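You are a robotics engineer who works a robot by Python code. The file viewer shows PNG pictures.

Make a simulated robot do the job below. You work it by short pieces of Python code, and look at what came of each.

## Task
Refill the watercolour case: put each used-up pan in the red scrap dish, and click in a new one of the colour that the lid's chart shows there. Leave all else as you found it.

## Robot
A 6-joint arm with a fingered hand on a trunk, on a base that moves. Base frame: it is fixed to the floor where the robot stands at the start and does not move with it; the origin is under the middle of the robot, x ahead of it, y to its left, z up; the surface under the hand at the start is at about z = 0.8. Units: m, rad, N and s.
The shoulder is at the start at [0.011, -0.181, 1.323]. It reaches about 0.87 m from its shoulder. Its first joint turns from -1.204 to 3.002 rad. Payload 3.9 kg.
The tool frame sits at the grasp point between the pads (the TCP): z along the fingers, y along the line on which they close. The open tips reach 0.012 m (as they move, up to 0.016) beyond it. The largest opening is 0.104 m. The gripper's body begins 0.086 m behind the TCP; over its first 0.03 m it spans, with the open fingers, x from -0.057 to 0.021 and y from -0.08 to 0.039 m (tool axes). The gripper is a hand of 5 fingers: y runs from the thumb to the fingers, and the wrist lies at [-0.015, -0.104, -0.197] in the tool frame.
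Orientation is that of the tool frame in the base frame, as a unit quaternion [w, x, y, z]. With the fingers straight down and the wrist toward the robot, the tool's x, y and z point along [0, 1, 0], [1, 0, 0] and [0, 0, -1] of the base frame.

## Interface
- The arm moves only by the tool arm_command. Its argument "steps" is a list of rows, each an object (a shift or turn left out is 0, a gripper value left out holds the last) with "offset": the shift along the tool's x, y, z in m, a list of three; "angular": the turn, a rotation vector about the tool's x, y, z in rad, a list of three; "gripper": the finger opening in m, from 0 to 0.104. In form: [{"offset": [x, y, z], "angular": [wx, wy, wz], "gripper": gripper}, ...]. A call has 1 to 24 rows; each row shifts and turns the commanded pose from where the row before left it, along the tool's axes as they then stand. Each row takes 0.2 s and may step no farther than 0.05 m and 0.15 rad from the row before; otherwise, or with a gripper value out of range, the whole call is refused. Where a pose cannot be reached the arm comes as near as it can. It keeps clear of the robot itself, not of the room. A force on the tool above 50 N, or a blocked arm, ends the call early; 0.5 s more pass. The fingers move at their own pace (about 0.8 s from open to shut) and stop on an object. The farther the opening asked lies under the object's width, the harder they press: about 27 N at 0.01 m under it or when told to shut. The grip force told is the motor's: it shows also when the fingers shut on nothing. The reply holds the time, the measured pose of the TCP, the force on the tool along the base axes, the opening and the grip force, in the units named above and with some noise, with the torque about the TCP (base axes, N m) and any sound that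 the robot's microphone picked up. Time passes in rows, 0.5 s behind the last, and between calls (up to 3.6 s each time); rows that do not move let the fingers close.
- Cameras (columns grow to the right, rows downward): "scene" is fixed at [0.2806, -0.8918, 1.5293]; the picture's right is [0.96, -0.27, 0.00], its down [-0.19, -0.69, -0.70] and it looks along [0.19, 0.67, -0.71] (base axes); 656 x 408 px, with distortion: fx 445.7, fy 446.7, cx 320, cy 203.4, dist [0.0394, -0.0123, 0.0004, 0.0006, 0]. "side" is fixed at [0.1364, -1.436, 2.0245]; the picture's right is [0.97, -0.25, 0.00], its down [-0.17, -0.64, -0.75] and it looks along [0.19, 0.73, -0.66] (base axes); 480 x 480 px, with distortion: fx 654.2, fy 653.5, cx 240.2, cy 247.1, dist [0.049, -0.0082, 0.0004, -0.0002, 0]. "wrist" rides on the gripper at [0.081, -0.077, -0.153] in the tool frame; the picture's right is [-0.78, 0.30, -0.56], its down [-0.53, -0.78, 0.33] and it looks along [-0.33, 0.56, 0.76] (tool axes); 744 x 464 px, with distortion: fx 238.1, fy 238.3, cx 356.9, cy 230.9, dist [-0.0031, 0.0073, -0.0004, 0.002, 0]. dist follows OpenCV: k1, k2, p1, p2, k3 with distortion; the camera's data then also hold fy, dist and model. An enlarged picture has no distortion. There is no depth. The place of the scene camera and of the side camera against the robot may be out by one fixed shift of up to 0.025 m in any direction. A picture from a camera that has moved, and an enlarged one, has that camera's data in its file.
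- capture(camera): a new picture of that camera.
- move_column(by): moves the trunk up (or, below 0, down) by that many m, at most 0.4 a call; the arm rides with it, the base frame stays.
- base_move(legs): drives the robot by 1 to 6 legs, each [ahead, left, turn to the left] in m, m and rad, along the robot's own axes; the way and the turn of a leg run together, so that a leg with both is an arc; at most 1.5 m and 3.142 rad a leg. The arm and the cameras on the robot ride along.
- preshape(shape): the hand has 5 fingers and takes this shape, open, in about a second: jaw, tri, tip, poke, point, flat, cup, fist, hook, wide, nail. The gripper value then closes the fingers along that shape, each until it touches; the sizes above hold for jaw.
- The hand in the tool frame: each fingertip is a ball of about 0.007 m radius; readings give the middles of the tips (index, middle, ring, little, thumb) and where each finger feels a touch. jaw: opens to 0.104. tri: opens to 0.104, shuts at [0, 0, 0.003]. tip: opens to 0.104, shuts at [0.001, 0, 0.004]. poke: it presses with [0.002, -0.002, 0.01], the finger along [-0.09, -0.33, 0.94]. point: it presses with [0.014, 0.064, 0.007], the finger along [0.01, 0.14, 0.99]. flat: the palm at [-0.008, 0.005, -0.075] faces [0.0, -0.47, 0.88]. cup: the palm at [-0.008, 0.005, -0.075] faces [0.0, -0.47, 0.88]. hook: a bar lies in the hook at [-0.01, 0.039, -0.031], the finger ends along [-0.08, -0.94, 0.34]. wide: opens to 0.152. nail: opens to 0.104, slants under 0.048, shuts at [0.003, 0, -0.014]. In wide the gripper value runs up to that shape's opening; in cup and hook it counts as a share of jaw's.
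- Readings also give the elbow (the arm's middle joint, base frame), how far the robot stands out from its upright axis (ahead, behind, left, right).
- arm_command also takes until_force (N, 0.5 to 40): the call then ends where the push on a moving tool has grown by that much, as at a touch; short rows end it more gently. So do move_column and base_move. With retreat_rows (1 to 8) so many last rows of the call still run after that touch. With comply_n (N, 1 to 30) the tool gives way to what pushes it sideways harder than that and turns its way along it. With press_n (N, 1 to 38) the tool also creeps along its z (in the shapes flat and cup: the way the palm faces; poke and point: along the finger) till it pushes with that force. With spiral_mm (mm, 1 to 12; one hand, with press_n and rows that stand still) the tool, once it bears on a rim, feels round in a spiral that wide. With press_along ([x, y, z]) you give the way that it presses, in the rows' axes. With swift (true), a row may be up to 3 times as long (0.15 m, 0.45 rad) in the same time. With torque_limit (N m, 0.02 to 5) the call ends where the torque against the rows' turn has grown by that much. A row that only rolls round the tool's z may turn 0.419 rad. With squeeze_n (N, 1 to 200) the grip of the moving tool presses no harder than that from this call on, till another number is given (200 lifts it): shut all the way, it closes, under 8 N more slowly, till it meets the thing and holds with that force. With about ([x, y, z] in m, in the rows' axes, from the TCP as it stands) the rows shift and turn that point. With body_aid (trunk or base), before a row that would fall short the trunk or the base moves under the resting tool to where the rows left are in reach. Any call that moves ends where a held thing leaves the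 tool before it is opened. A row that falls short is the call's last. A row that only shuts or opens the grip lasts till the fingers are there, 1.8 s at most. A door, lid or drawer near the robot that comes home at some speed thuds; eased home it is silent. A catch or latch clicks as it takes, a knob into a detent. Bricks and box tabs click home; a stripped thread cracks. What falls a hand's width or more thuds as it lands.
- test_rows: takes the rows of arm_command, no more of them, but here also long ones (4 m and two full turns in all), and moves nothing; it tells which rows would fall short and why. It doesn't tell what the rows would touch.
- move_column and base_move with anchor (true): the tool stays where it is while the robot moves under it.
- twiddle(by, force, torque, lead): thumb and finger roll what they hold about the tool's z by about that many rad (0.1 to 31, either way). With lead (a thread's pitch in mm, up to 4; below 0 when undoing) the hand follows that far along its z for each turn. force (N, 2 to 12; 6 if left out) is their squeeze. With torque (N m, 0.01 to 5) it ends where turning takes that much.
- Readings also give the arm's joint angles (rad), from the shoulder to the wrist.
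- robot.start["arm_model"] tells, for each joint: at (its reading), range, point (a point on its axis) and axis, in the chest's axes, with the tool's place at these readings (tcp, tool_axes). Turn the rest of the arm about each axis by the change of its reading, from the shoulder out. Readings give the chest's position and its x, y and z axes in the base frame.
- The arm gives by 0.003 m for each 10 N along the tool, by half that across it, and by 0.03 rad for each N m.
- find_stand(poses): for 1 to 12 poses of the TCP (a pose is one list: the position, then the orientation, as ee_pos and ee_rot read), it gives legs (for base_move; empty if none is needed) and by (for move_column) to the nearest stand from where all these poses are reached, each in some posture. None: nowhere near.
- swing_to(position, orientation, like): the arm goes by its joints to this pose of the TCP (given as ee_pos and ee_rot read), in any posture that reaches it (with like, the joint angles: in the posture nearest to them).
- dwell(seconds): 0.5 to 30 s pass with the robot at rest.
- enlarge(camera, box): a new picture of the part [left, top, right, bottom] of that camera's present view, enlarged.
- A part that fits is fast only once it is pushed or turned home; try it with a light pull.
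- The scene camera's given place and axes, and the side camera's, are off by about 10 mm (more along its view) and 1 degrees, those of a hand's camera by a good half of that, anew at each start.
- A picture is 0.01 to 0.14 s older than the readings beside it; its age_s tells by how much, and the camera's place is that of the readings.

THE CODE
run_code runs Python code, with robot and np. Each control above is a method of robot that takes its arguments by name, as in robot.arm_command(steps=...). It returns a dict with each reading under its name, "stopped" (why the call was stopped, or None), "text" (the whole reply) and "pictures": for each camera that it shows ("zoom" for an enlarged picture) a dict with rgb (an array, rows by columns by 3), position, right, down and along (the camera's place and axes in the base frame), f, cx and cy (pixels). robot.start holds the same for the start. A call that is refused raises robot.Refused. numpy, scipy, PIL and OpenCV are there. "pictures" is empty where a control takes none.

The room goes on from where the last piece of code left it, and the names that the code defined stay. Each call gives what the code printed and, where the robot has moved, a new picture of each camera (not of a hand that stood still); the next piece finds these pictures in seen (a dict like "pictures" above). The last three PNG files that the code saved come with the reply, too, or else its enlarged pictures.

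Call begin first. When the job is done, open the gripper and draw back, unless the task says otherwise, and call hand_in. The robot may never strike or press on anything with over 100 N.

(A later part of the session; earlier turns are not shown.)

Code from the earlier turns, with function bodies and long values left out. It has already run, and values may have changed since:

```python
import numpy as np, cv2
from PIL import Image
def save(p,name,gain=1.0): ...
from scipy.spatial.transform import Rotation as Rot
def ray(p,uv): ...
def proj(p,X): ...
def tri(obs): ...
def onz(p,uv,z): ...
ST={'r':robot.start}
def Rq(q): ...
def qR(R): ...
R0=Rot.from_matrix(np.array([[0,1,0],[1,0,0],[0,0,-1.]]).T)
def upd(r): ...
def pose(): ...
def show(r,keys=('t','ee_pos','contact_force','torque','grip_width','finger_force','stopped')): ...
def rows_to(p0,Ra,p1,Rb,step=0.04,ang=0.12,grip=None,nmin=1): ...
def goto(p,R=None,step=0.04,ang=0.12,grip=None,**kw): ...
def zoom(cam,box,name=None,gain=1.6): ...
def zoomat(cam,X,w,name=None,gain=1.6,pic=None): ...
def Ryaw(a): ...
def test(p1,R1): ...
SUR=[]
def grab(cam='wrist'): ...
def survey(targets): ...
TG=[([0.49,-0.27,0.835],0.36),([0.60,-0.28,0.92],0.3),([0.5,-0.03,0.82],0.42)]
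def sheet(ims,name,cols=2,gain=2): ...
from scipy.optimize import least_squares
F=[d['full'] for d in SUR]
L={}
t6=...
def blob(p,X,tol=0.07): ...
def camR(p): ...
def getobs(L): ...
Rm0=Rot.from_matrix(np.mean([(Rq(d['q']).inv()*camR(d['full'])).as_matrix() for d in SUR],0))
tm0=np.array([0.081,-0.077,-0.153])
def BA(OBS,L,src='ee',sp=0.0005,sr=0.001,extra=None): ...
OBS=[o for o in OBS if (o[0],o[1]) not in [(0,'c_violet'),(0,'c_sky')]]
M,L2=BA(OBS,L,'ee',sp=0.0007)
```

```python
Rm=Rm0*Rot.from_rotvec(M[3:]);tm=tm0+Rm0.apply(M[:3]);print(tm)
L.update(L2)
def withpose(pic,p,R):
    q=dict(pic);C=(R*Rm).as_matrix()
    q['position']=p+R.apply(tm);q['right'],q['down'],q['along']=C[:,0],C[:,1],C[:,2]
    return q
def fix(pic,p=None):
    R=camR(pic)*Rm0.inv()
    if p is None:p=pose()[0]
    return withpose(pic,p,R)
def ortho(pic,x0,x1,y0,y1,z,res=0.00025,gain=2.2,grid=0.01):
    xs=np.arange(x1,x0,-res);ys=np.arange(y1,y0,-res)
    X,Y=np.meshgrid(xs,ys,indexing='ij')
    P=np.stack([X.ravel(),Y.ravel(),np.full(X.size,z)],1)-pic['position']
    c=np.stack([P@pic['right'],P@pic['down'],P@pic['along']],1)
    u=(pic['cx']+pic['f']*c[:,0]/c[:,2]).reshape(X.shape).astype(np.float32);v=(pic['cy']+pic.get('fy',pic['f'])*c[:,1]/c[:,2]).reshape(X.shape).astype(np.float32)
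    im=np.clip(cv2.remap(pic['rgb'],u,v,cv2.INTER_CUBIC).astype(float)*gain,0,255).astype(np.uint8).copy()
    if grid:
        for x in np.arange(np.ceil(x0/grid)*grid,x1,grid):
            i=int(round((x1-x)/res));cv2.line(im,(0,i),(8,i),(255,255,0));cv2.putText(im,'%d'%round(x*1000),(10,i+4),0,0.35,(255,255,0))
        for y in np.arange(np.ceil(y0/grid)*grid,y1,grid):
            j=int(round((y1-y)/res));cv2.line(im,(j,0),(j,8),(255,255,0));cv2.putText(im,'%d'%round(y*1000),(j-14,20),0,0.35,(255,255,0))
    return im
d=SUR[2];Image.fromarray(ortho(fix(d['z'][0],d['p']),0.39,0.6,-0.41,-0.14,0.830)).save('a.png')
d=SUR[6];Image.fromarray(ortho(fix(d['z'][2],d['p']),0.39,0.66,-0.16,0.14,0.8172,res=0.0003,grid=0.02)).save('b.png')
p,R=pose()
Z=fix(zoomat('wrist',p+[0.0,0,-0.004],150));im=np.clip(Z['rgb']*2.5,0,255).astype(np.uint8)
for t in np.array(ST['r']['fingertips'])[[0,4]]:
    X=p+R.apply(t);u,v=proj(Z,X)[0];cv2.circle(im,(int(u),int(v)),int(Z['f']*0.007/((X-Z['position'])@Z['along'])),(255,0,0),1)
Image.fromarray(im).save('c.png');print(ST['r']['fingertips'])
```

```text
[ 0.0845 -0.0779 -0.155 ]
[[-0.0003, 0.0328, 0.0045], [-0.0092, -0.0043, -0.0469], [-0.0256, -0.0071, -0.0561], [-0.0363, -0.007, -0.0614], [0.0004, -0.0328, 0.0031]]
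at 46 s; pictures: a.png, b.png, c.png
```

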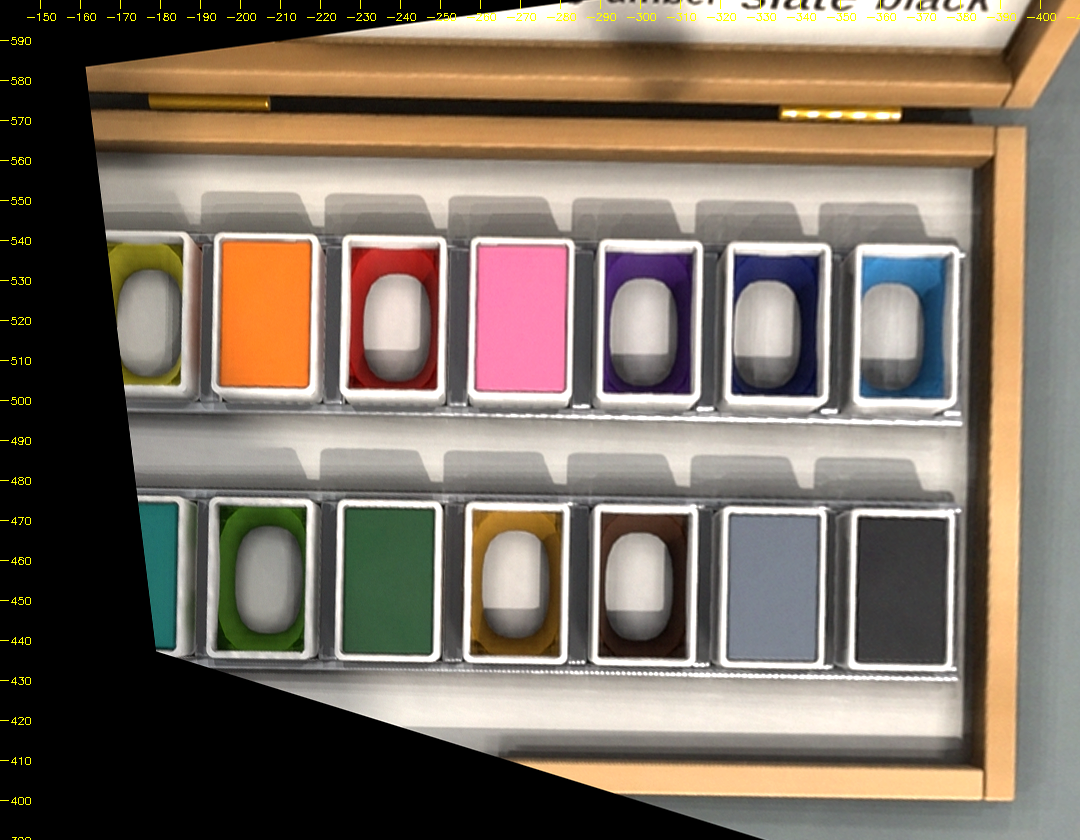

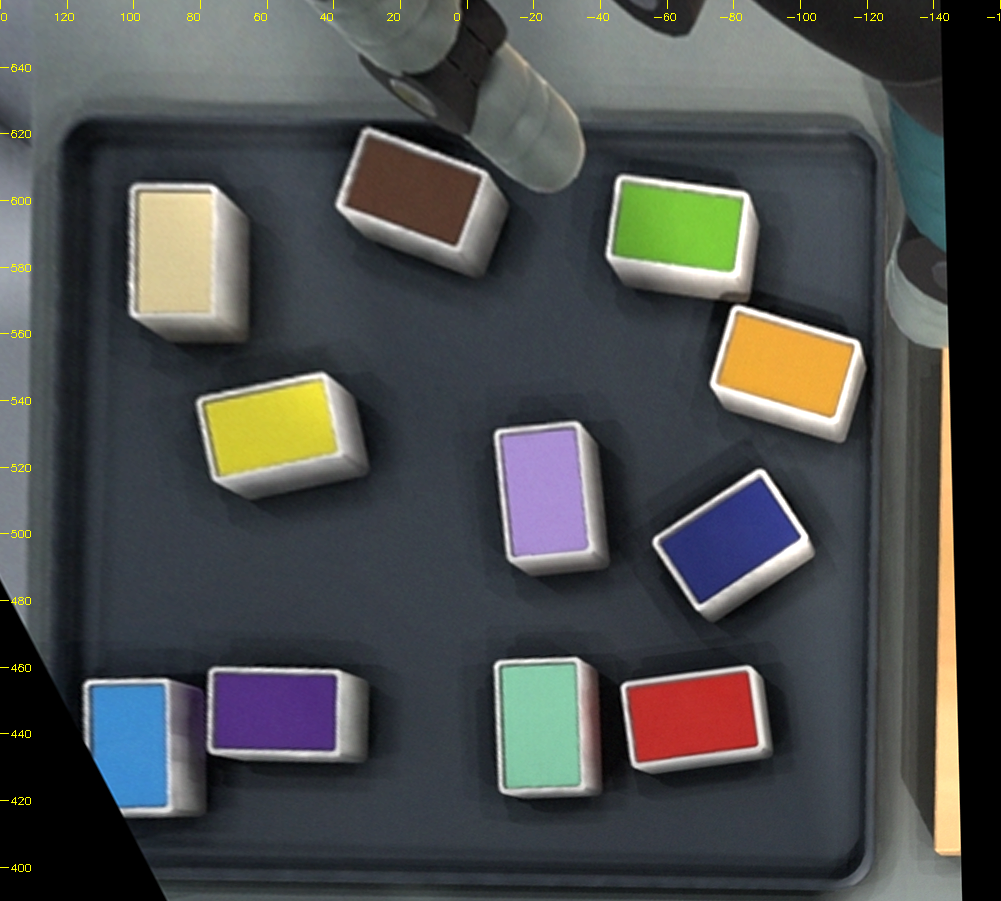

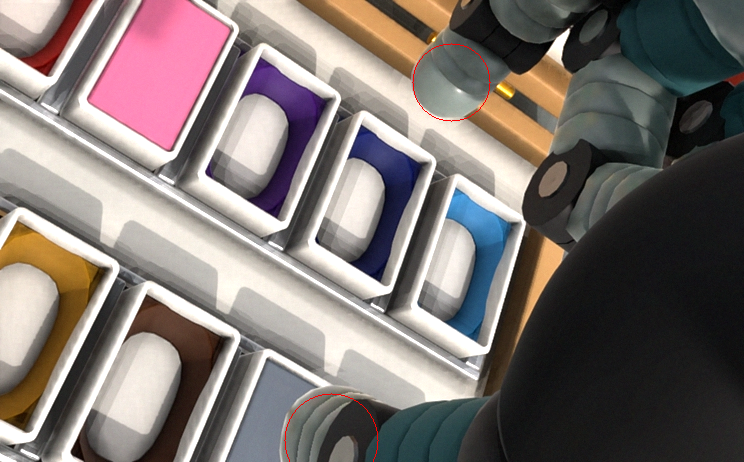

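```python
def pj(p,X):
    P=np.atleast_2d(X)-p['position'];z=P@p['along']
    return np.stack([p['cx']+p['f']*(P@p['right'])/z,p['cy']+p['f']*(P@p['down'])/z],1)
PAR=dict(hl=0.0181,hw=0.0111,d=0.0008,chl=0.0195,chw=0.0128)
def rect_edges(C,A,hl,hw,d,campos):
    # C centre at rim height, A matrix with columns long, short, normal
    a,b,n=A[:,0],A[:,1],A[:,2];E=[]
    for o,t,ho,ht in((a,b,hl,hw),(-a,b,hl,hw),(b,a,hw,hl),(-b,a,hw,hl)):
        m=C+o*ho
        if (campos-m)@o<0: m=m-n*d
        E.append((m,t,ht,o))
    return E
def find_edges(p,C,A,hl,hw,d,rng=0.002,ns=9,frac=0.72,im=None):
    if im is None: im=p['rgb'].astype(np.float32)
    H,W=im.shape[:2]
    if (C-p['position'])@p['along']<0.05:return []
    g=np.array([C+A[:,0]*i*hl+A[:,1]*j*hw for i in(-.5,0,.5) for j in(-.4,0,.4)]);uv=pj(p,g)
    ok=(uv[:,0]>2)&(uv[:,0]<W-3)&(uv[:,1]>2)&(uv[:,1]<H-3)
    if ok.sum()<5:return []
    cs=im[uv[ok,1].astype(int),uv[ok,0].astype(int)];ch=(cs+1)/(cs+1).sum(1,keepdims=True);c0=np.median(ch,0)
    wh=np.array([0.343,0.334,0.323]);sat=np.linalg.norm(c0-wh)
    if sat<0.06 or np.sort(np.linalg.norm(ch-c0,axis=1))[int(len(ch)*0.7)]>0.35*sat:return []
    Pi=np.linalg.pinv(np.stack([c0,wh],1))[0]
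    out=[]
    ss=np.linspace(-rng-0.001,rng+0.0005,61)
    for ei,(m,t,ht,o) in enumerate(rect_edges(C,A,hl,hw,d,p['position'])):
        for s in np.linspace(-frac,frac,ns):
            uv=pj(p,m+t*ht*s+ss[:,None]*o)
            if uv[:,0].min()<1 or uv[:,0].max()>W-2 or uv[:,1].min()<1 or uv[:,1].max()>H-2:continue
            acc=0
            for k in(-1,0,1):
                u2=pj(p,m+t*(ht*s+k*0.0004)+ss[:,None]*o).astype(np.float32)
                acc=acc+cv2.remap(im,u2[None,:,0],u2[None,:,1],cv2.INTER_LINEAR)[0]/3
            ci=acc[:6].mean(0)
            if np.linalg.norm((ci+1)/(ci+1).sum()-c0)>0.35*sat:continue
            a=acc@Pi;a=a/a[:6].mean()
            j=np.argmax(a<0.5)
            if j<6 or a[j]>=0.5 or a[j:].min()>0.25:continue
            if acc[j:j+25].min(1).max()<1.15*ci.min():continue
            f=(a[j-1]-0.5)/(a[j-1]-a[j]);out.append((ei,uv[j-1]+f*(uv[j]-uv[j-1])))
    return out
def edge_res(p,C,A,hl,hw,d,ed):
    E=rect_edges(C,A,hl,hw,d,p['position']);ei=np.array([e[0] for e in ed]);uv=np.array([e[1] for e in ed])
    P=pj(p,np.array([[m-t*ht,m+t*ht] for m,t,ht,o in E]).reshape(-1,3)).reshape(4,2,2)
    T=P[:,1]-P[:,0];T/=np.linalg.norm(T,axis=1,keepdims=True);D=uv-P[ei,0]
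    return D[:,0]*T[ei,1]-D[:,1]*T[ei,0]
def Az(a): return Rot.from_rotvec([0,0,a]).as_matrix()
BACK=['lemon','orange','scarlet','rose','violet','navy','sky'];FRONT=['teal','leaf','pine','ochre','umber','slate','black']
TR=dict(sky=(0.4365,0.102,0.0),violet=(0.4469,0.0586,1.56),lemon=(0.5325,0.0599,1.77),beige=(0.585,0.0884,0.0),umber=(0.6035,0.0171,1.19),mint=(0.4427,-0.0212,0.02),lilac=(0.5128,-0.0225,0.1),leaf=(0.5924,-0.0628,1.43),scarlet=(0.4452,-0.067,1.69),navy=(0.4984,-0.0783,2.15),ochre=(0.5509,-0.0951,1.28))
G=dict(x=0.4567,y=-0.1731,z=0.830,yaw=-0.0187,pitch=0.03207,gap=0.0656,cx=0.148,cy=0.0,cz=0.0448,lean=0.306,cgap=0.0654,cp=0.0321,tz=0.8172,**PAR)
def model(G,TR):
    A=Az(G['yaw']);O=np.array([G['x'],G['y'],G['z']]);m={}
    up=np.array([np.sin(G['lean']),0,np.cos(G['lean'])]);Ac=A@np.array([up,[0,1,0],np.cross(up,[0,1,0])]).T
    for row,names in enumerate((FRONT,BACK)):
        for i,k in enumerate(names):
            m['p_'+k]=(O+A@[row*G['gap'],-i*G['pitch'],0],A,G['hl'],G['hw'],G['d'])
            m['c_'+k]=(O+A@(np.array([G['cx'],G['cy']-i*G['cp'],G['cz']])+row*G['cgap']*up),Ac,G['chl'],G['chw'],0)
    for k,(x,y,a) in TR.items(): m['t_'+k]=(np.array([x,y,G['tz']]),Az(a),G['hl'],G['hw'],G['d'])
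    return m
USED=['lemon','scarlet','violet','navy','sky','leaf','ochre','umber']
def usable(k): return k[2:] not in('slate','black') and not(k[0]=='p' and k[2:] in USED)
PO=[(d['p'].copy(),camR(d['full'])*Rm0.inv()) for d in SUR];PO0=list(PO)
gk=list(G);tk=list(TR);n=len(SUR)
for it in range(2):
    m=model(G,TR);EO=[]
    for i,d in enumerate(SUR):
        for z in d['z']:
            p=withpose(z,*PO[i]);im=z['rgb'].astype(np.float32)
            for k in m:
                if usable(k):
                    ed=find_edges(p,*m[k],rng=0.003 if it==0 else 0.0012,ns=6,im=im)
                    if len(ed)>=12:EO.append((i,z,k,ed))
    def unpack(x):
        g=dict(zip(gk,x[:len(gk)]));t=dict(zip(tk,x[len(gk):len(gk)+33].reshape(-1,3)));e=x[len(gk)+33:].reshape(n,6)
        return g,t,[(PO0[i][0]+e[i,:3],PO0[i][1]*Rot.from_rotvec(e[i,3:])) for i in range(n)],e
    def res(x):
        g,t,po,e=unpack(x);m=model(g,t);r=[];cache={}
        for i,z,k,ed in EO:
            if id(z) not in cache: cache[id(z)]=withpose(z,*po[i])
            r.append(edge_res(cache[id(z)],*m[k],ed)/0.7)
        return np.concatenate(r+[(e[:,:3]/0.0007).ravel(),(e[:,3:]/0.001).ravel(),(x[:len(gk)+33]-x0[:len(gk)+33])/0.05])
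    if it==0:x0=np.concatenate([[G[k] for k in gk],np.array([TR[k] for k in tk]).ravel(),np.zeros(6*n)]);x=x0
    s=least_squares(res,x,loss='soft_l1',x_scale=0.001,max_nfev=12);x=s.x
    G,TR,PO,e=unpack(x);print(len(EO),len(s.fun),np.median(np.abs(s.fun))*0.7)
print({k:round(v,5) for k,v in G.items()});print(TR);print(e)
```

```text
282 6318 0.16836615072727756
285 6439 0.15789734609460737
{'x': np.float64(0.45679), 'y': np.float64(-0.173), 'z': np.float64(0.82904), 'yaw': np.float64(-0.01834), 'pitch': np.float64(0.03209), 'gap': np.float64(0.06619), 'cx': np.float64(0.14808), 'cy': np.float64(1e-05), 'cz': np.float64(0.04549), 'lean': np.float64(0.31142), 'cgap': np.float64(0.06562), 'cp': np.float64(0.03211), 'tz': np.float64(0.81689), 'hl': np.float64(0.01811), 'hw': np.float64(0.0111), 'd': np.float64(0.0003), 'chl': np.float64(0.02127), 'chw': np.float64(0.01317)}
{'sky': array([0.4366, 0.1023, 0.0177]), 'violet': array([0.4469, 0.0584, 1.5501]), 'lemon': array([0.5324, 0.0598, 1.7749]), 'beige': array([ 0.5852,  0.0887, -0.0058]), 'umber': array([0.6034, 0.017 , 1.2143]), 'mint': array([ 0.4426, -0.0213,  0.0381]), 'lilac': array([ 0.5128, -0.0226,  0.103 ]), 'leaf': array([ 0.5924, -0.0628,  1.4337]), 'scarlet': array([ 0.4452, -0.067 ,  1.7048]), 'navy': array([ 0.4984, -0.0784,  2.1553]), 'ochre': array([ 0.5509, -0.095 ,  1.2853])}
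[[-0.0006  0.0006 -0.0002  0.0004  0.0015  0.    ]
 [ 0.0005  0.0006  0.0006  0.0011  0.0001 -0.0006]
 [ 0.0003 -0.0002 -0.0005 -0.0019  0.0011  0.0002]
 [ 0.0005 -0.0006  0.0007 -0.0008  0.0014  0.0001]
 [-0.0005 -0.0001  0.0004  0.0012 -0.0028  0.0009]
 [-0.0004 -0.0005 -0.0014  0.0001 -0.0004 -0.0001]
 [ 0.      0.0004  0.0002 -0.0003  0.0001  0.001 ]
 [-0.0001 -0.     -0.0007  0.0006 -0.0003 -0.0001]
 [ 0.0006 -0.0004  0.0006  0.0002 -0.     -0.0001]
 [ 0.0001 -0.0005 -0.0002  0.0014 -0.0002 -0.0001]
 [-0.0001  0.0003 -0.0009  0.0007 -0.0003 -0.0011]
 [-0.0004  0.0006  0.0008  0.0002  0.0003  0.0002]]
at 46 s; pictures: none, as the robot has not moved
```

```python
MOD=model(G,TR)
def unit(k): return MOD[k][0].copy()
GONE=set();FILLED=set()
def lm_keys(kind):
    ks=[]
    for k in MOD:
        if k[0] not in kind or k[2:] in('slate','black'):continue
        if k[0]=='p' and k[2:] in USED:continue
        if k[0]=='t' and k[2:] in GONE:continue
        ks.append(k)
    return ks
def zbox(full,pts,minw=124):
    uv=proj(full,pts);H,W=full['rgb'].shape[:2]
    lo=np.clip(uv.min(0)-12,0,[W,H]);hi=np.clip(uv.max(0)+12,0,[W,H])
    c=(lo+hi)/2;w=max(hi[0]-lo[0],(hi[1]-lo[1])*W/H,minw);w=min(w,W);h=w*H/W
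    c=np.clip(c,[w/2,h/2],[W-w/2,H-h/2])
    return [c[0]-w/2,c[1]-h/2,c[0]+w/2,c[1]+h/2]
OFF={'p':np.zeros(3),'R':Rot.identity()}
def locate(kind='pc',verbose=True):
    p0,R_=pose();full=grab();R_=camR(full)*Rm0.inv()
    ks=lm_keys(kind);zs=[]
    for kd in kind:
        pts=np.array([MOD[k][0] for k in ks if k[0]==kd])
        if len(pts)==0:continue
        pts=pts[(pts-full['position'])@full['along']>0.05]
        if len(pts)==0:continue
        uv=proj(full,pts);ok=(uv[:,0]>10)&(uv[:,0]<440)&(uv[:,1]>10)&(uv[:,1]<454)
        if ok.sum()==0:continue
        pts=pts[ok];pts=np.concatenate([pts+[i,j,0] for i in(-.02,.02) for j in(-.015,.015)])
        zs.append(zoom('wrist',zbox(full,pts)))
    x=np.zeros(6);ims=[z['rgb'].astype(np.float32) for z in zs]
    def po(x): return p0+x[:3],R_*Rot.from_rotvec(x[3:])
    for rng in(0.004,0.0015,0.001):
        EO=[]
        for z,im in zip(zs,ims):
            p=withpose(z,*po(x))
            for k in ks:
                ed=find_edges(p,*MOD[k],rng=rng,ns=7,im=im)
                if len(ed)>=10:EO.append((z,k,ed))
        def res(x):
            c={id(z):withpose(z,*po(x)) for z in zs}
            return np.concatenate([edge_res(c[id(z)],*MOD[k],ed)/0.7 for z,k,ed in EO]+[x[:3]/0.003,x[3:]/0.002])
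        s=least_squares(res,x,loss='soft_l1',x_scale=0.001);x=s.x
    p,R=po(x)
    if verbose:print('loc n',len(EO),'med %.2f'%(np.median(np.abs(s.fun))*0.7),'d mm',np.round(x[:3]*1000,1),'drot',x[3:],'p',p,'rot',(R*R0.inv()).as_rotvec())
    ST['loc']=(p,R);ST['locn']=len(EO)
    return p,R
def rel(pa,Ra,pb,Rb,step=0.04,ang=0.12,grip=None,nmin=1,**kw):
    rows=rows_to(np.array(pa,float),Ra,np.array(pb,float),Rb,step,ang,grip,nmin)
    for i in range(0,len(rows),24):
        r=upd(robot.arm_command(steps=rows[i:i+24],**kw))
        if r['stopped']: print('STOP',r['stopped']);break
    return r
def shift(d,step=0.04,grip=None,**kw):
    p,R=pose();return rel(p,R,p+np.array(d),R,step=step,grip=grip,**kw)
def grip(g,**kw): return upd(robot.arm_command(steps=[{'gripper':g}],**kw))
RC=Ryaw(G['yaw'])
def align(target,Rt,kind='pc',tol=0.0003,n=3):
    for i in range(n):
        p,R=locate(kind)
        if np.linalg.norm(p-target)<tol and (R.inv()*Rt).magnitude()<0.004:break
        assert np.linalg.norm(p-target)<0.01
        r=rel(p,R,target,Rt)
        if i==n-1:p,R=locate(kind)
    return p,R
r=grip(0.047);print(r['grip_width'],r['fingertips'])
T=unit('p_ochre');T[2]=0.848
r=goto(T,RC,step=0.02);show(r)
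p,R=align(T,RC)
def views(X=None,w=150):
    if X is None:X=pose()[0]
    a=zoomat('wrist',X,w*1.2,'a.png',2.4)
    b=zoomat('scene',X+[-0.012,0.012,0.02],110,'b.png',1.7)
    return a,b
views();print(ST['r']['fingertips'])
```

```text
0.0476 [[0.0001, 0.0303, 0.0042], [-0.0092, -0.0043, -0.0469], [-0.0256, -0.0071, -0.0561], [-0.0363, -0.007, -0.0614], [0.0001, -0.0318, 0.003]]
{'t': 47.7, 'ee_pos': [0.4544, -0.2681, 0.8487], 'contact_force': [-0.5, 0.5, 0.6], 'torque': [0.0, -0.02, 0.0], 'grip_width': 0.0476, 'finger_force': 0.0, 'stopped': None}
loc n 17 med 0.21 d mm [-1.5 -0.  -0.9] drot [0.002  0.001  0.0009] p [ 0.4529 -0.2681  0.8478] rot [-0.0016 -0.005  -0.0196]
loc n 17 med 0.21 d mm [-0.4 -0.2 -0.6] drot [0.0011 0.001  0.0003] p [ 0.4549 -0.2697  0.8487] rot [ 0.0027  0.0035 -0.0192]
loc n 17 med 0.21 d mm [ 0.2 -0.6 -1.4] drot [0.0017 0.0012 0.0017] p [ 0.4546 -0.2687  0.8483] rot [ 0.0021  0.0037 -0.0196]
loc n 17 med 0.21 d mm [ 0.9 -0.4 -0.2] drot [0.0009 0.0009 0.0009] p [ 0.4549 -0.2696  0.8478] rot [ 0.0006 -0.0041 -0.0193]
[[0.0001, 0.0303, 0.0042], [-0.0092, -0.0043, -0.0469], [-0.0256, -0.0071, -0.0561], [-0.0363, -0.007, -0.0614], [0.0001, -0.0318, 0.003]]
at 49 s; pictures: scene, wrist, side, a.png, b.png
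```

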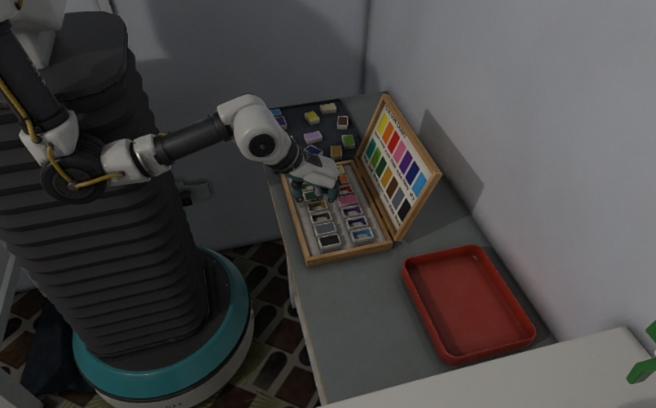

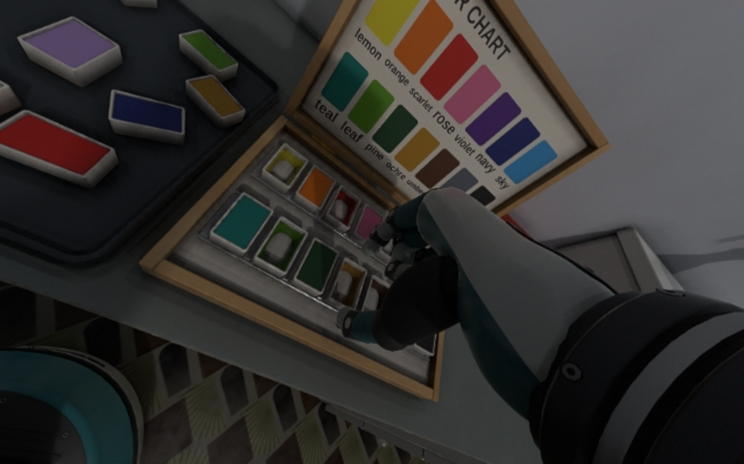

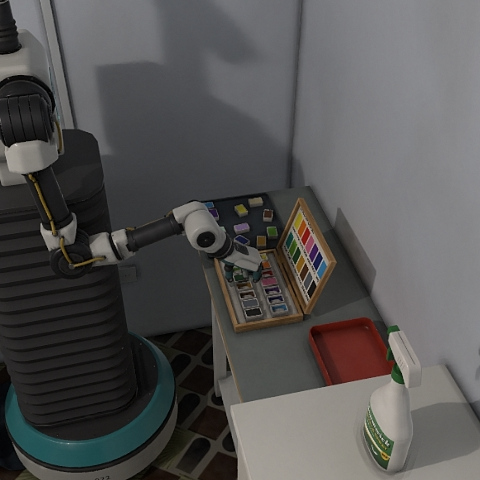

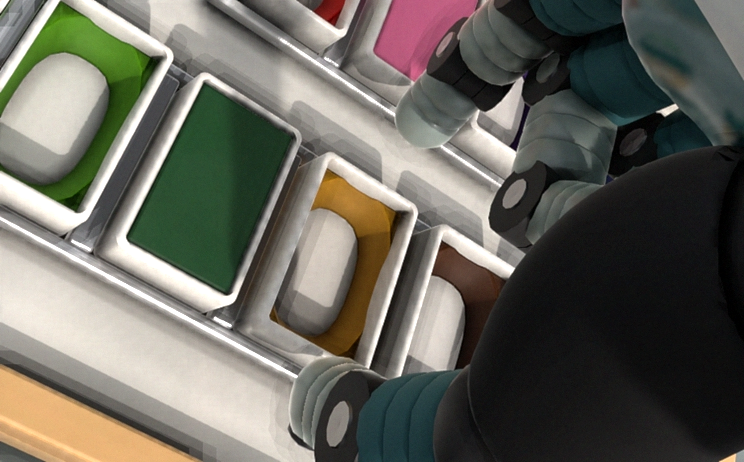

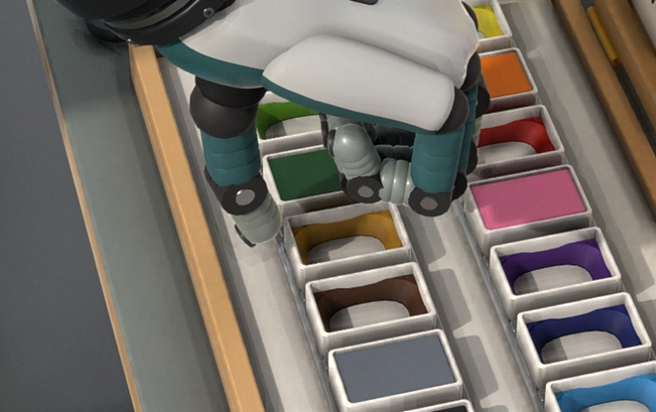

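```python
def align(target,Rt,kind='pc',tol=0.0006,n=3):
    p,R=locate(kind)
    for i in range(n):
        e=p-target
        if np.linalg.norm(e[:2])<tol and abs(e[2])<0.002 and (R.inv()*Rt).magnitude()<0.009:break
        assert np.linalg.norm(e)<0.01
        r=rel(p,R,target,Rt if (R.inv()*Rt).magnitude()>0.007 else R)
        p,R=locate(kind)
    return p,R
p,R=ST['loc'];T=unit('p_ochre');T[2]=0.8285
r=rel(p,R,T,R,step=0.005,until_force=3);print(r['text'])
p,R=locate();views()
```

```text
t: 50.7
ee_pos: [0.4563, -0.2683, 0.8279]
ee_rot: [0.001, 0.714, 0.7, 0.002]
contact_force: [0.8, 0.3, 0.4]
torque: [-0.01, 0.0, 0.02]
grip_width: 0.0476
finger_force: 0.1
shape: tip
fingertips: [[0.0001, 0.0303, 0.0042], [-0.0092, -0.0043, -0.0469], [-0.0256, -0.0071, -0.0561], [-0.0363, -0.007, -0.0614], [0.0001, -0.0318, 0.003]]
joint angles: [0.019, 0.12, 0.0, 1.754, 0.093, -1.117, 0.044]
elbow: [0.0469, -0.2207, 0.9948]
joints allow a turn about the tool's z of: [0.524, -2.443]
trunk travel left (down, up): [-0.425, 0.032]
robot x, y, heading: [0.003, -0.001, 0.002]
stands out: [0.509, 0.284, 0.284, 0.332]
chest position: [-0.0285, -0.0037, 1.3227]
chest axes: [[1.0, 0.0, -0.0037], [0.0, 1.0, 0.0023], [0.0037, -0.0023, 1.0]]
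loc n 10 med 0.27 d mm [-0.6 -1.1  0.7] drot [ 0.0011 -0.0012  0.0018] p [ 0.4557 -0.2694  0.8286] rot [ 0.0007 -0.0052 -0.019 ]
at 51 s; pictures: scene, wrist, side, a.png, b.png
```

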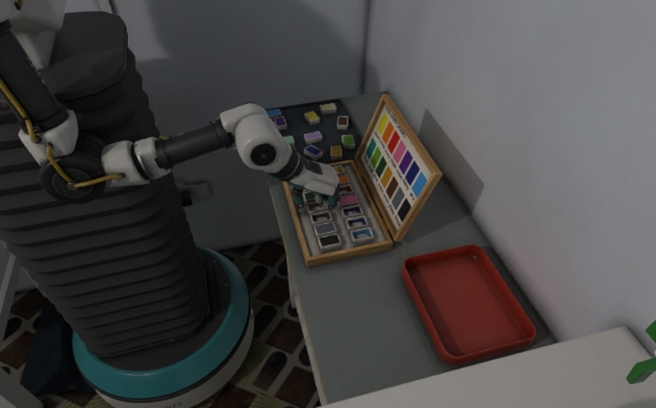

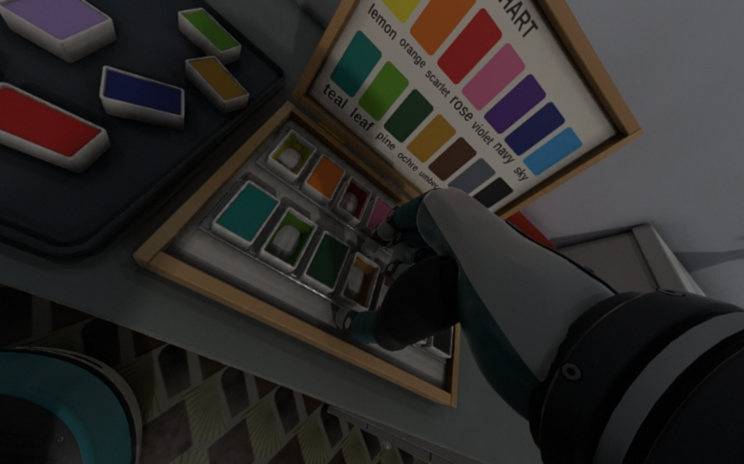

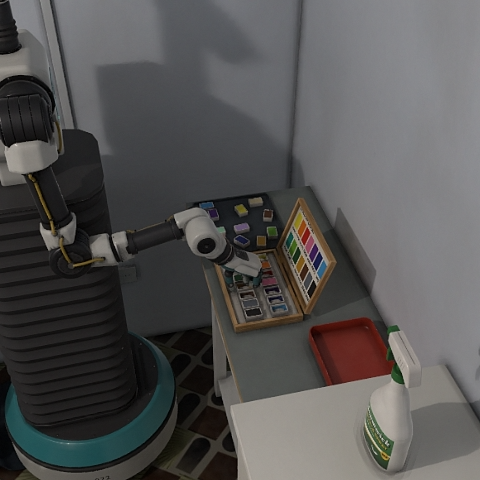

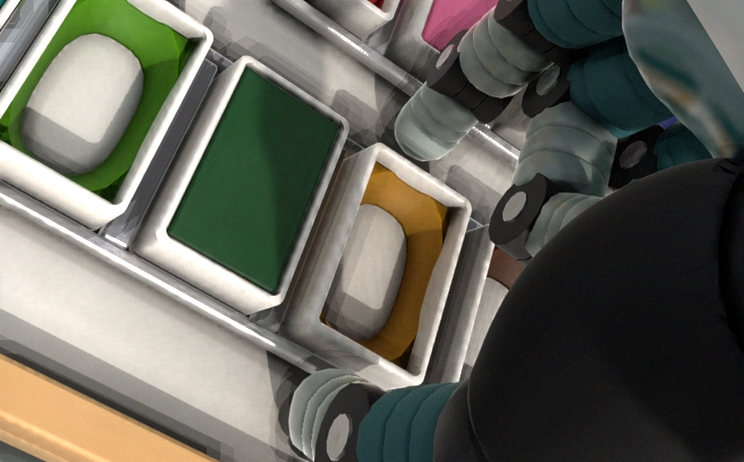

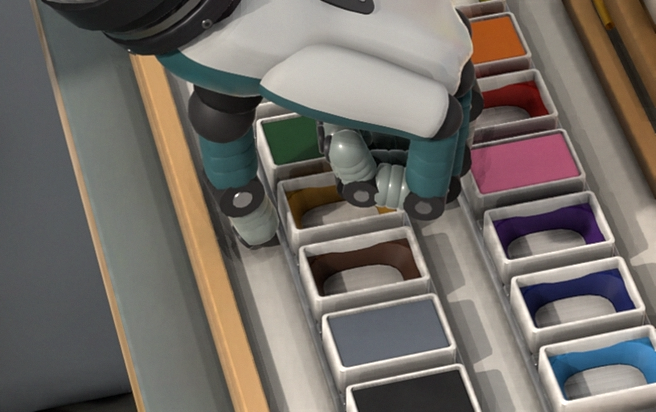

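```python
r=grip(0.025,squeeze_n=15);print(r['text'])
p,R=locate()
for i in range(8):
    r=shift([0,0,0.0012]);show(r)
    extra=[l for l in r['text'].split('\n') if any(w in l for w in('sound','click','hear','touch'))];print(extra)
    if r['stopped'] or r['contact_force'][2]<-14:break
p,R=locate();views()
```

```text
t: 51.8
ee_pos: [0.4563, -0.2684, 0.8282]
ee_rot: [0.003, 0.714, 0.7, 0.003]
contact_force: [-2.6, -0.2, 1.4]
mean force: [-1.27, -0.43, 0.59]
torque: [0.02, -0.01, -0.01]
grip_width: 0.0354
finger_force: 9.9
shape: tip
fingertips: [[0.0017, 0.023, 0.0033], [-0.0096, -0.0041, -0.0524], [-0.025, -0.0061, -0.0602], [-0.037, -0.0073, -0.0662], [-0.0002, -0.0269, 0.0028]]
touch: [[0.0009, 0.0195, 0.0042], -, -, -, [0.0011, -0.0217, 0.0046]]
joint angles: [0.019, 0.12, 0.0, 1.754, 0.093, -1.117, 0.044]
elbow: [0.0469, -0.2207, 0.9948]
joints allow a turn about the tool's z of: [0.524, -2.443]
trunk travel left (down, up): [-0.425, 0.032]
robot x, y, heading: [0.003, -0.001, 0.002]
stands out: [0.505, 0.284, 0.284, 0.332]
chest position: [-0.0294, -0.0024, 1.3226]
chest axes: [[1.0, 0.0, -0.0033], [0.0, 1.0, 0.0023], [0.0033, -0.0023, 1.0]]
loc n 11 med 0.28 d mm [-0.6 -1.2  0.7] drot [ 0.0012 -0.0012  0.0018] p [ 0.4557 -0.2696  0.8289] rot [ 0.0005 -0.0055 -0.0193]
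{'t': 52.6, 'ee_pos': [0.4567, -0.2678, 0.8284], 'contact_force': [-2.8, -0.5, -1.1], 'torque': [-0.04, -0.02, 0.01], 'grip_width': 0.0331, 'finger_force': 15.0, 'stopped': None}
['touch: [[-0.0002, 0.0185, 0.0038], -, -, -, [-0.0001, -0.0223, 0.004]]']
{'t': 53.0, 'ee_pos': [0.4557, -0.2686, 0.8305], 'contact_force': [-1.2, -0.2, -3.2], 'torque': [0.0, -0.04, 0.02], 'grip_width': 0.0327, 'finger_force': 14.9, 'stopped': None}
['touch: [[-0.0012, 0.0186, 0.0037], -, -, -, [-0.0009, -0.022, 0.0026]]']
{'t': 53.6, 'ee_pos': [0.457, -0.2691, 0.8324], 'contact_force': [0.7, 0.2, 0.6], 'torque': [0.0, 0.02, -0.02], 'grip_width': 0.0327, 'finger_force': 14.7, 'stopped': None}
['touch: [[0.0001, 0.0194, 0.0042], -, -, -, [0.0002, -0.0207, 0.0029]]', 'heard: pop']
{'t': 54.1, 'ee_pos': [0.4563, -0.2697, 0.8332], 'contact_force': [-0.6, -0.6, -0.2], 'torque': [0.0, 0.01, -0.01], 'grip_width': 0.0337, 'finger_force': 15.0, 'stopped': None}
['touch: [[0.0015, 0.0185, 0.0046], -, -, -, [-0.0002, -0.0209, 0.0036]]']
{'t': 54.7, 'ee_pos': [0.4565, -0.2696, 0.8336], 'contact_force': [-0.2, -0.7, -1.0], 'torque': [-0.02, -0.05, 0.01], 'grip_width': 0.0337, 'finger_force': 14.9, 'stopped': None}
['touch: [[0.0005, 0.0191, 0.0044], -, -, -, [-0.0004, -0.0201, 0.0033]]']
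{'t': 55.1, 'ee_pos': [0.456, -0.2691, 0.8353], 'contact_force': [0.0, -0.1, -0.5], 'torque': [0.0, 0.0, -0.03], 'grip_width': 0.0337, 'finger_force': 14.4, 'stopped': None}
['touch: [[0.0005, 0.0195, 0.0042], -, -, -, [-0.0003, -0.0213, 0.0036]]']
{'t': 55.7, 'ee_pos': [0.4562, -0.2691, 0.8357], 'contact_force': [0.9, -0.1, -0.3], 'torque': [0.0, -0.02, 0.01], 'grip_width': 0.0337, 'finger_force': 15.5, 'stopped': None}
['touch: [[0.0001, 0.0188, 0.0041], -, -, -, [0.0012, -0.0208, 0.0038]]']
{'t': 56.0, 'ee_pos': [0.4565, -0.2689, 0.8377], 'contact_force': [-0.3, -0.2, 0.4], 'torque': [0.03, -0.03, 0.0], 'grip_width': 0.0338, 'finger_force': 14.9, 'stopped': None}
['touch: [[0.0014, 0.0188, 0.0036], -, -, -, [0.0008, -0.0209, 0.0029]]']
loc n 13 med 0.20 d mm [-0.8 -0.1  0.1] drot [ 0.0037  0.0014 -0.0003] p [ 0.4557 -0.269   0.8378] rot [ 0.0007 -0.0049 -0.019 ]
at 56 s; pictures: scene, wrist, side, a.png, b.png
```

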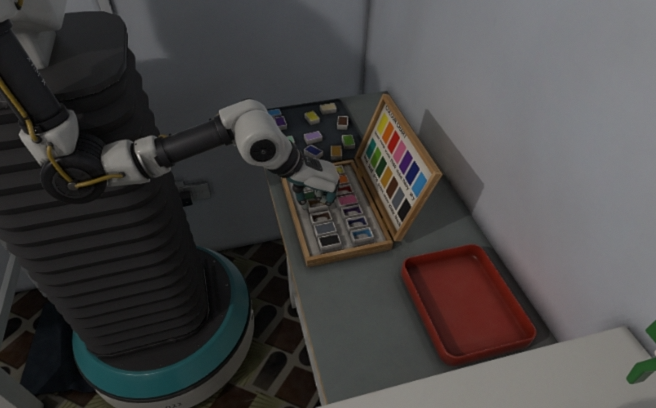

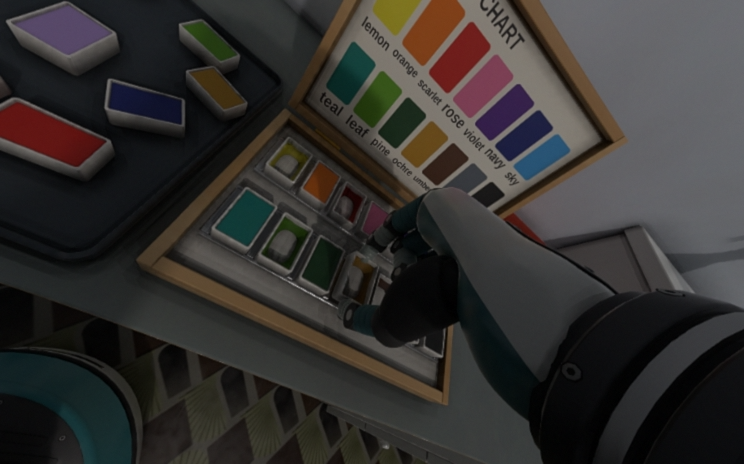

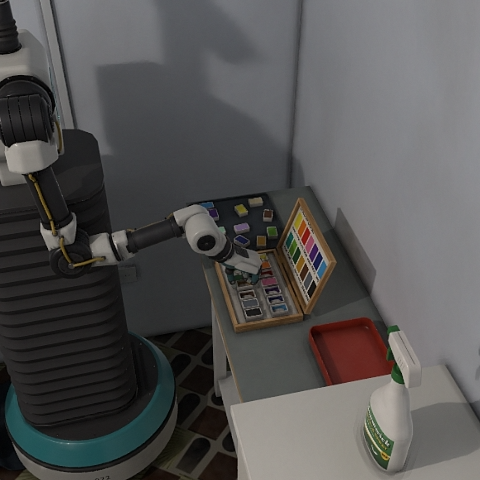

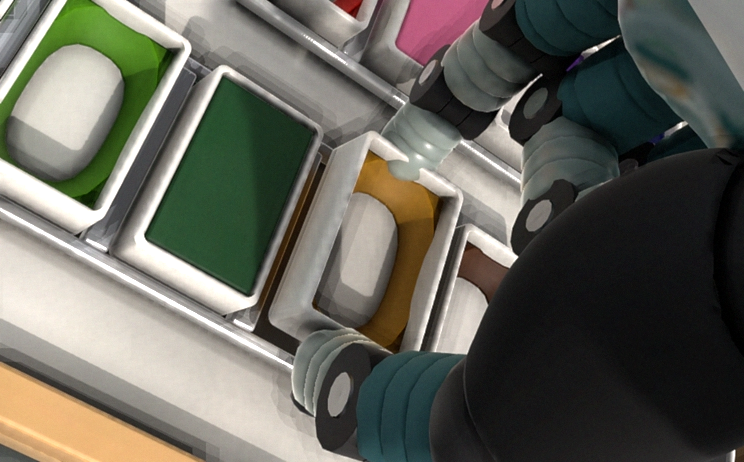

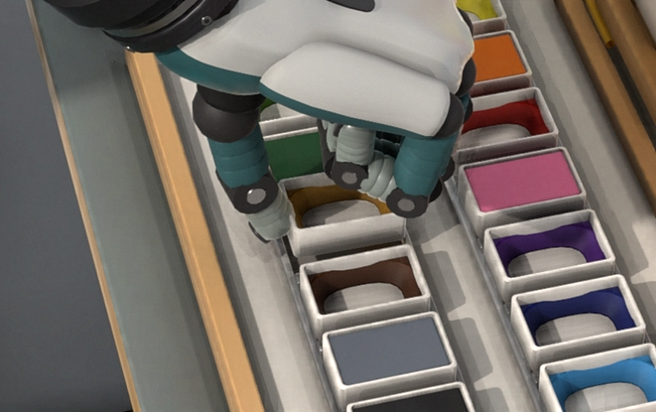

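```python
r=shift([0,0,0.05],step=0.012,grip=0.025,squeeze_n=9);show(r)
pts=dict(t_sky=(273,113),t_violet=(280,122),t_lemon=(311,116),t_beige=(328,106),t_umber=(343,120),t_mint=(285,141),t_lilac=(312,135),t_leaf=(348,140),t_scarlet=(290,151),t_navy=(313,150),t_ochre=(336,150),p_teal=(306,176),p_orange=(338,180),p_pine=(313,195),p_rose=(347,200),p_slate=(324,228),p_black=(329,241),c_sky=(419,183),c_black=(403,209),c_teal=(370,148),c_lemon=(381,122))
def adj(pic,x):
    q=dict(pic);C=(camR(pic)*Rot.from_rotvec(x[3:])).as_matrix();q['position']=pic['position']+x[:3];q['right'],q['down'],q['along']=C.T;return q
SC0=robot.start['pictures']['scene']
s=least_squares(lambda x:np.concatenate([(proj(adj(SC0,x),np.array([MOD[k][0] for k in pts]))-np.array(list(pts.values()))).ravel(),x[:3]/0.02,x[3:]/0.02]),np.zeros(6),loss='soft_l1',x_scale=0.01)
XS=s.x;print(XS,np.abs(s.fun).max());SC=adj(SC0,XS)
for uv in [(403,262),(482,244),(539,340),(447,367),(470,305)]:print(uv,onz(SC,uv,0.822),onz(SC,uv,0.80))
print('table front edge',onz(SC,(251,112),0.8),onz(SC,(320,400),0.8),'back',onz(SC,(386,92),0.8),onz(SC,(555,340),0.8))
print('floor wall',onz(SC,(215,250),0),onz(SC,(280,238),0))
print('lid',tri([(fix(SUR[1]['full'],SUR[1]['p']),(228,12)),(SC,(386,95))]),tri([(fix(SUR[1]['full'],SUR[1]['p']),(416,180)),(SC,(442,175))]))
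print('cabinet',tri([(fix(SUR[2]['full'],SUR[2]['p']),(461,113)),(SC,(627,327))]))
a=zoomat('wrist',unit('p_ochre')+[0,0,-0.01],130,'a.png',2.4)
b=zoom('scene',[385,225,560,380],'b.png',1.5)
```

```text
{'t': 57.4, 'ee_pos': [0.4572, -0.2702, 0.8883], 'contact_force': [0.0, 1.1, -0.1], 'torque': [0.01, 0.03, -0.03], 'grip_width': 0.0336, 'finger_force': 9.3, 'stopped': None}
[ 0.018   0.001  -0.0327 -0.0054 -0.0072  0.0162] 1.63317045913952
(403, 262) [ 0.5723 -0.4485  0.822 ] [ 0.5812 -0.434   0.8   ]
(482, 244) [ 0.7331 -0.4512  0.822 ] [ 0.7473 -0.4368  0.8   ]
(539, 340) [ 0.7183 -0.6505  0.822 ] [ 0.732  -0.6426  0.8   ]
(447, 367) [ 0.5578 -0.6512  0.822 ] [ 0.5662 -0.6434  0.8   ]
(470, 305) [ 0.6455 -0.5639  0.822 ] [ 0.6568 -0.5532  0.8   ]
table front edge [0.3849 0.1485 0.8   ] [ 0.3583 -0.6369  0.8   ] back [0.7706 0.1323 0.8   ] [ 0.7569 -0.6496  0.8   ]
floor wall [0.1654 0.375  0.    ] [0.445  0.3604 0.    ]
lid (array([ 0.646 , -0.1397,  0.9793]), [np.float64(0.0012395473575106586), np.float64(0.001239547357510701)]) (array([ 0.6423, -0.4033,  0.9813]), [np.float64(0.0005715244381315795), np.float64(0.0005715244381318498)])
cabinet (array([ 0.7619, -0.7093,  0.9468]), [np.float64(0.0005576831049096487), np.float64(0.0005576831049097572)])
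at 57 s; pictures: scene, wrist, side, a.png, b.png
```

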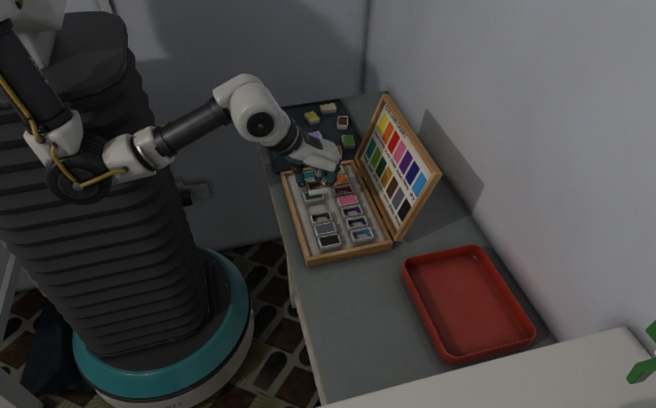

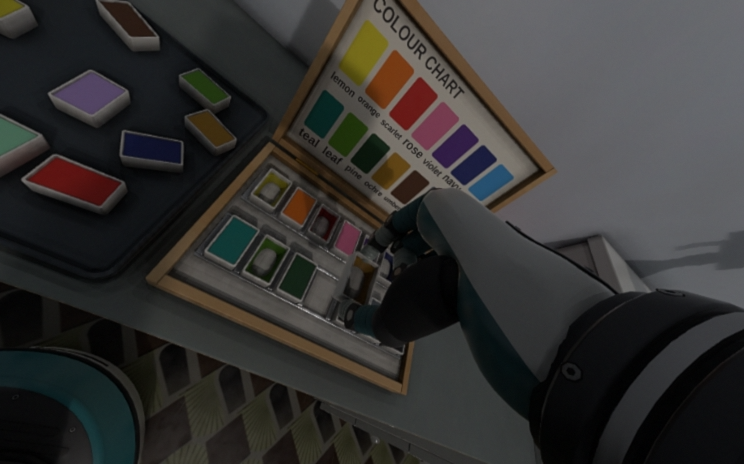

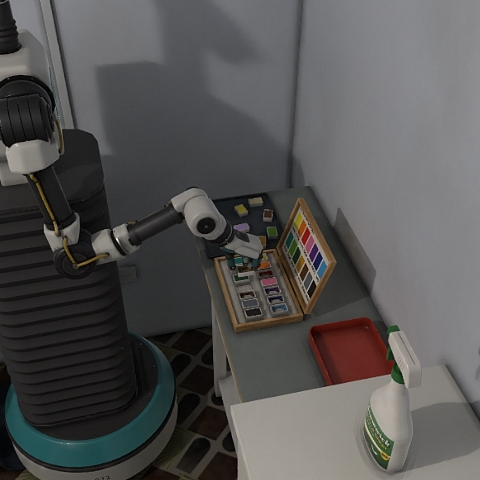

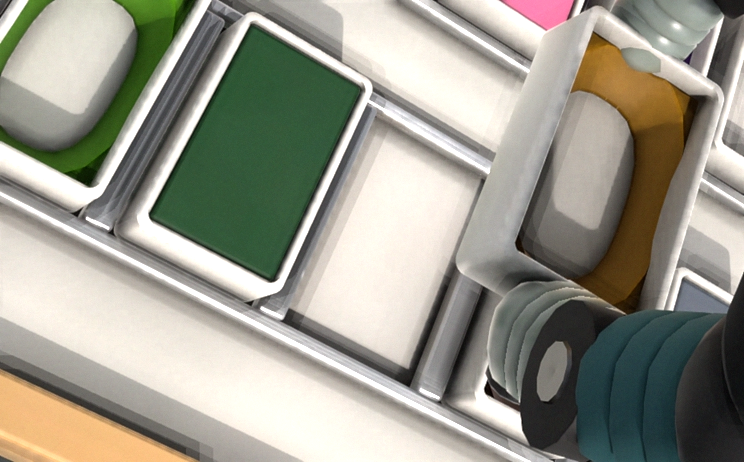

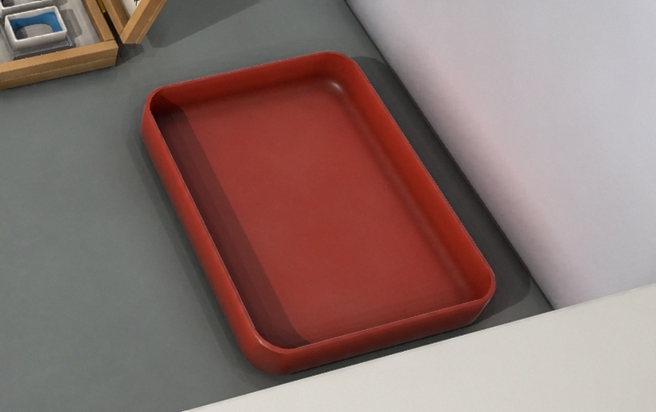

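```python
def P7(p,R): return [float(v) for v in p]+[float(v) for v in qR(R)]
case=[P7([*unit('p_'+k)[:2],0.828],RC) for k in('leaf','umber','lemon','sky')]+[P7([*unit('p_leaf')[:2],0.89],RC)]
for a in (0,-0.3,-0.6):
    dish=[P7([x,y,z],Ryaw(a)) for x,y,z in[(0.61,-0.5,0.815),(0.61,-0.61,0.815),(0.675,-0.6,0.815),(0.675,-0.53,0.815),(0.675,-0.6,0.88)]]
    print(a,robot.find_stand(poses=case+dish)['text'])
    print(a,robot.find_stand(poses=dish)['text'])
    for q in dish[:4]:print('   ',test(q[:3],Ryaw(a)).split('\n')[0])
```

```text
0 legs: None
by: None
0 legs: [[0.075, -0.15, 0.0]]
by: -0.3
    would fall short: row 2 (row 2: the arm is stretched; short by 0.027 m and 0.0 rad; the last pose is in reach with the trunk moved by -0.15 m; with body_aid the robot looks for a place from which the rows are in reach)
    would fall short: row 2 (row 2: the arm is stretched; short by 0.095 m and 0.0 rad; the last pose is in reach with the trunk moved by -0.2 m; with body_aid the robot looks for a place from which the rows are in reach)
    would fall short: row 3 (row 3: the arm is stretched; short by 0.136 m and 0.0 rad; the last pose is in reach with the trunk moved by -0.35 m; with body_aid the robot looks for a place from which the rows are in reach)
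    would fall short: row 2 (row 2: the arm is stretched; short by 0.095 m and 0.0 rad; the last pose is in reach with the trunk moved by -0.2 m; with body_aid the robot looks for a place from which the rows are in reach)
-0.3 legs: [[0.075, -0.075, 0.0], [0.0, 0.0, 0.524]]
by: 0.0
-0.3 legs: [[0.075, -0.15, 0.0]]
by: -0.2
    would fall short: row 2 (row 2: the arm is stretched; short by 0.015 m and 0.017 rad; the last pose is in reach with the trunk moved by -0.15 m; with body_aid the robot looks for a place from which the rows are in reach)
    would fall short: row 2 (row 2: the arm is stretched; short by 0.081 m and 0.052 rad; the last pose is in reach with the trunk moved by -0.15 m; with body_aid the robot looks for a place from which the rows are in reach)
    would fall short: row 3 (row 3: the arm is stretched; short by 0.125 m and 0.087 rad; the last pose is in reach with the trunk moved by -0.3 m; with body_aid the robot looks for a place from which the rows are in reach)
    would fall short: row 2 (row 2: the arm is stretched; short by 0.085 m and 0.07 rad; the last pose is in reach with the trunk moved by -0.3 m; with body_aid the robot looks for a place from which the rows are in reach)
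-0.6 legs: [[0.075, -0.075, 0.0], [0.0, 0.0, 0.524]]
by: 0.0
-0.6 legs: [[0.075, -0.075, 0.0]]
by: -0.3
    would fall short: row 2 (row 2: the arm is stretched; short by 0.011 m and 0.017 rad; the last pose is in reach with the trunk moved by -0.1 m; with body_aid the robot looks for a place from which the rows are in reach)
    would fall short: row 2 (row 2: the arm is stretched; short by 0.073 m and 0.105 rad; the last pose is in reach with the trunk moved by -0.25 m; with body_aid the robot looks for a place from which the rows are in reach)
    would fall short: row 3 (row 3: the arm is stretched; short by 0.12 m and 0.157 rad; the last pose is in reach with the trunk moved by -0.25 m; with body_aid the robot looks for a place from which the rows are in reach)
    would fall short: row 2 (row 2: the arm is stretched; short by 0.081 m and 0.14 rad; the last pose is in reach with the trunk moved by -0.25 m; with body_aid the robot looks for a place from which the rows are in reach)
at 57 s; pictures: scene, wrist, side
```

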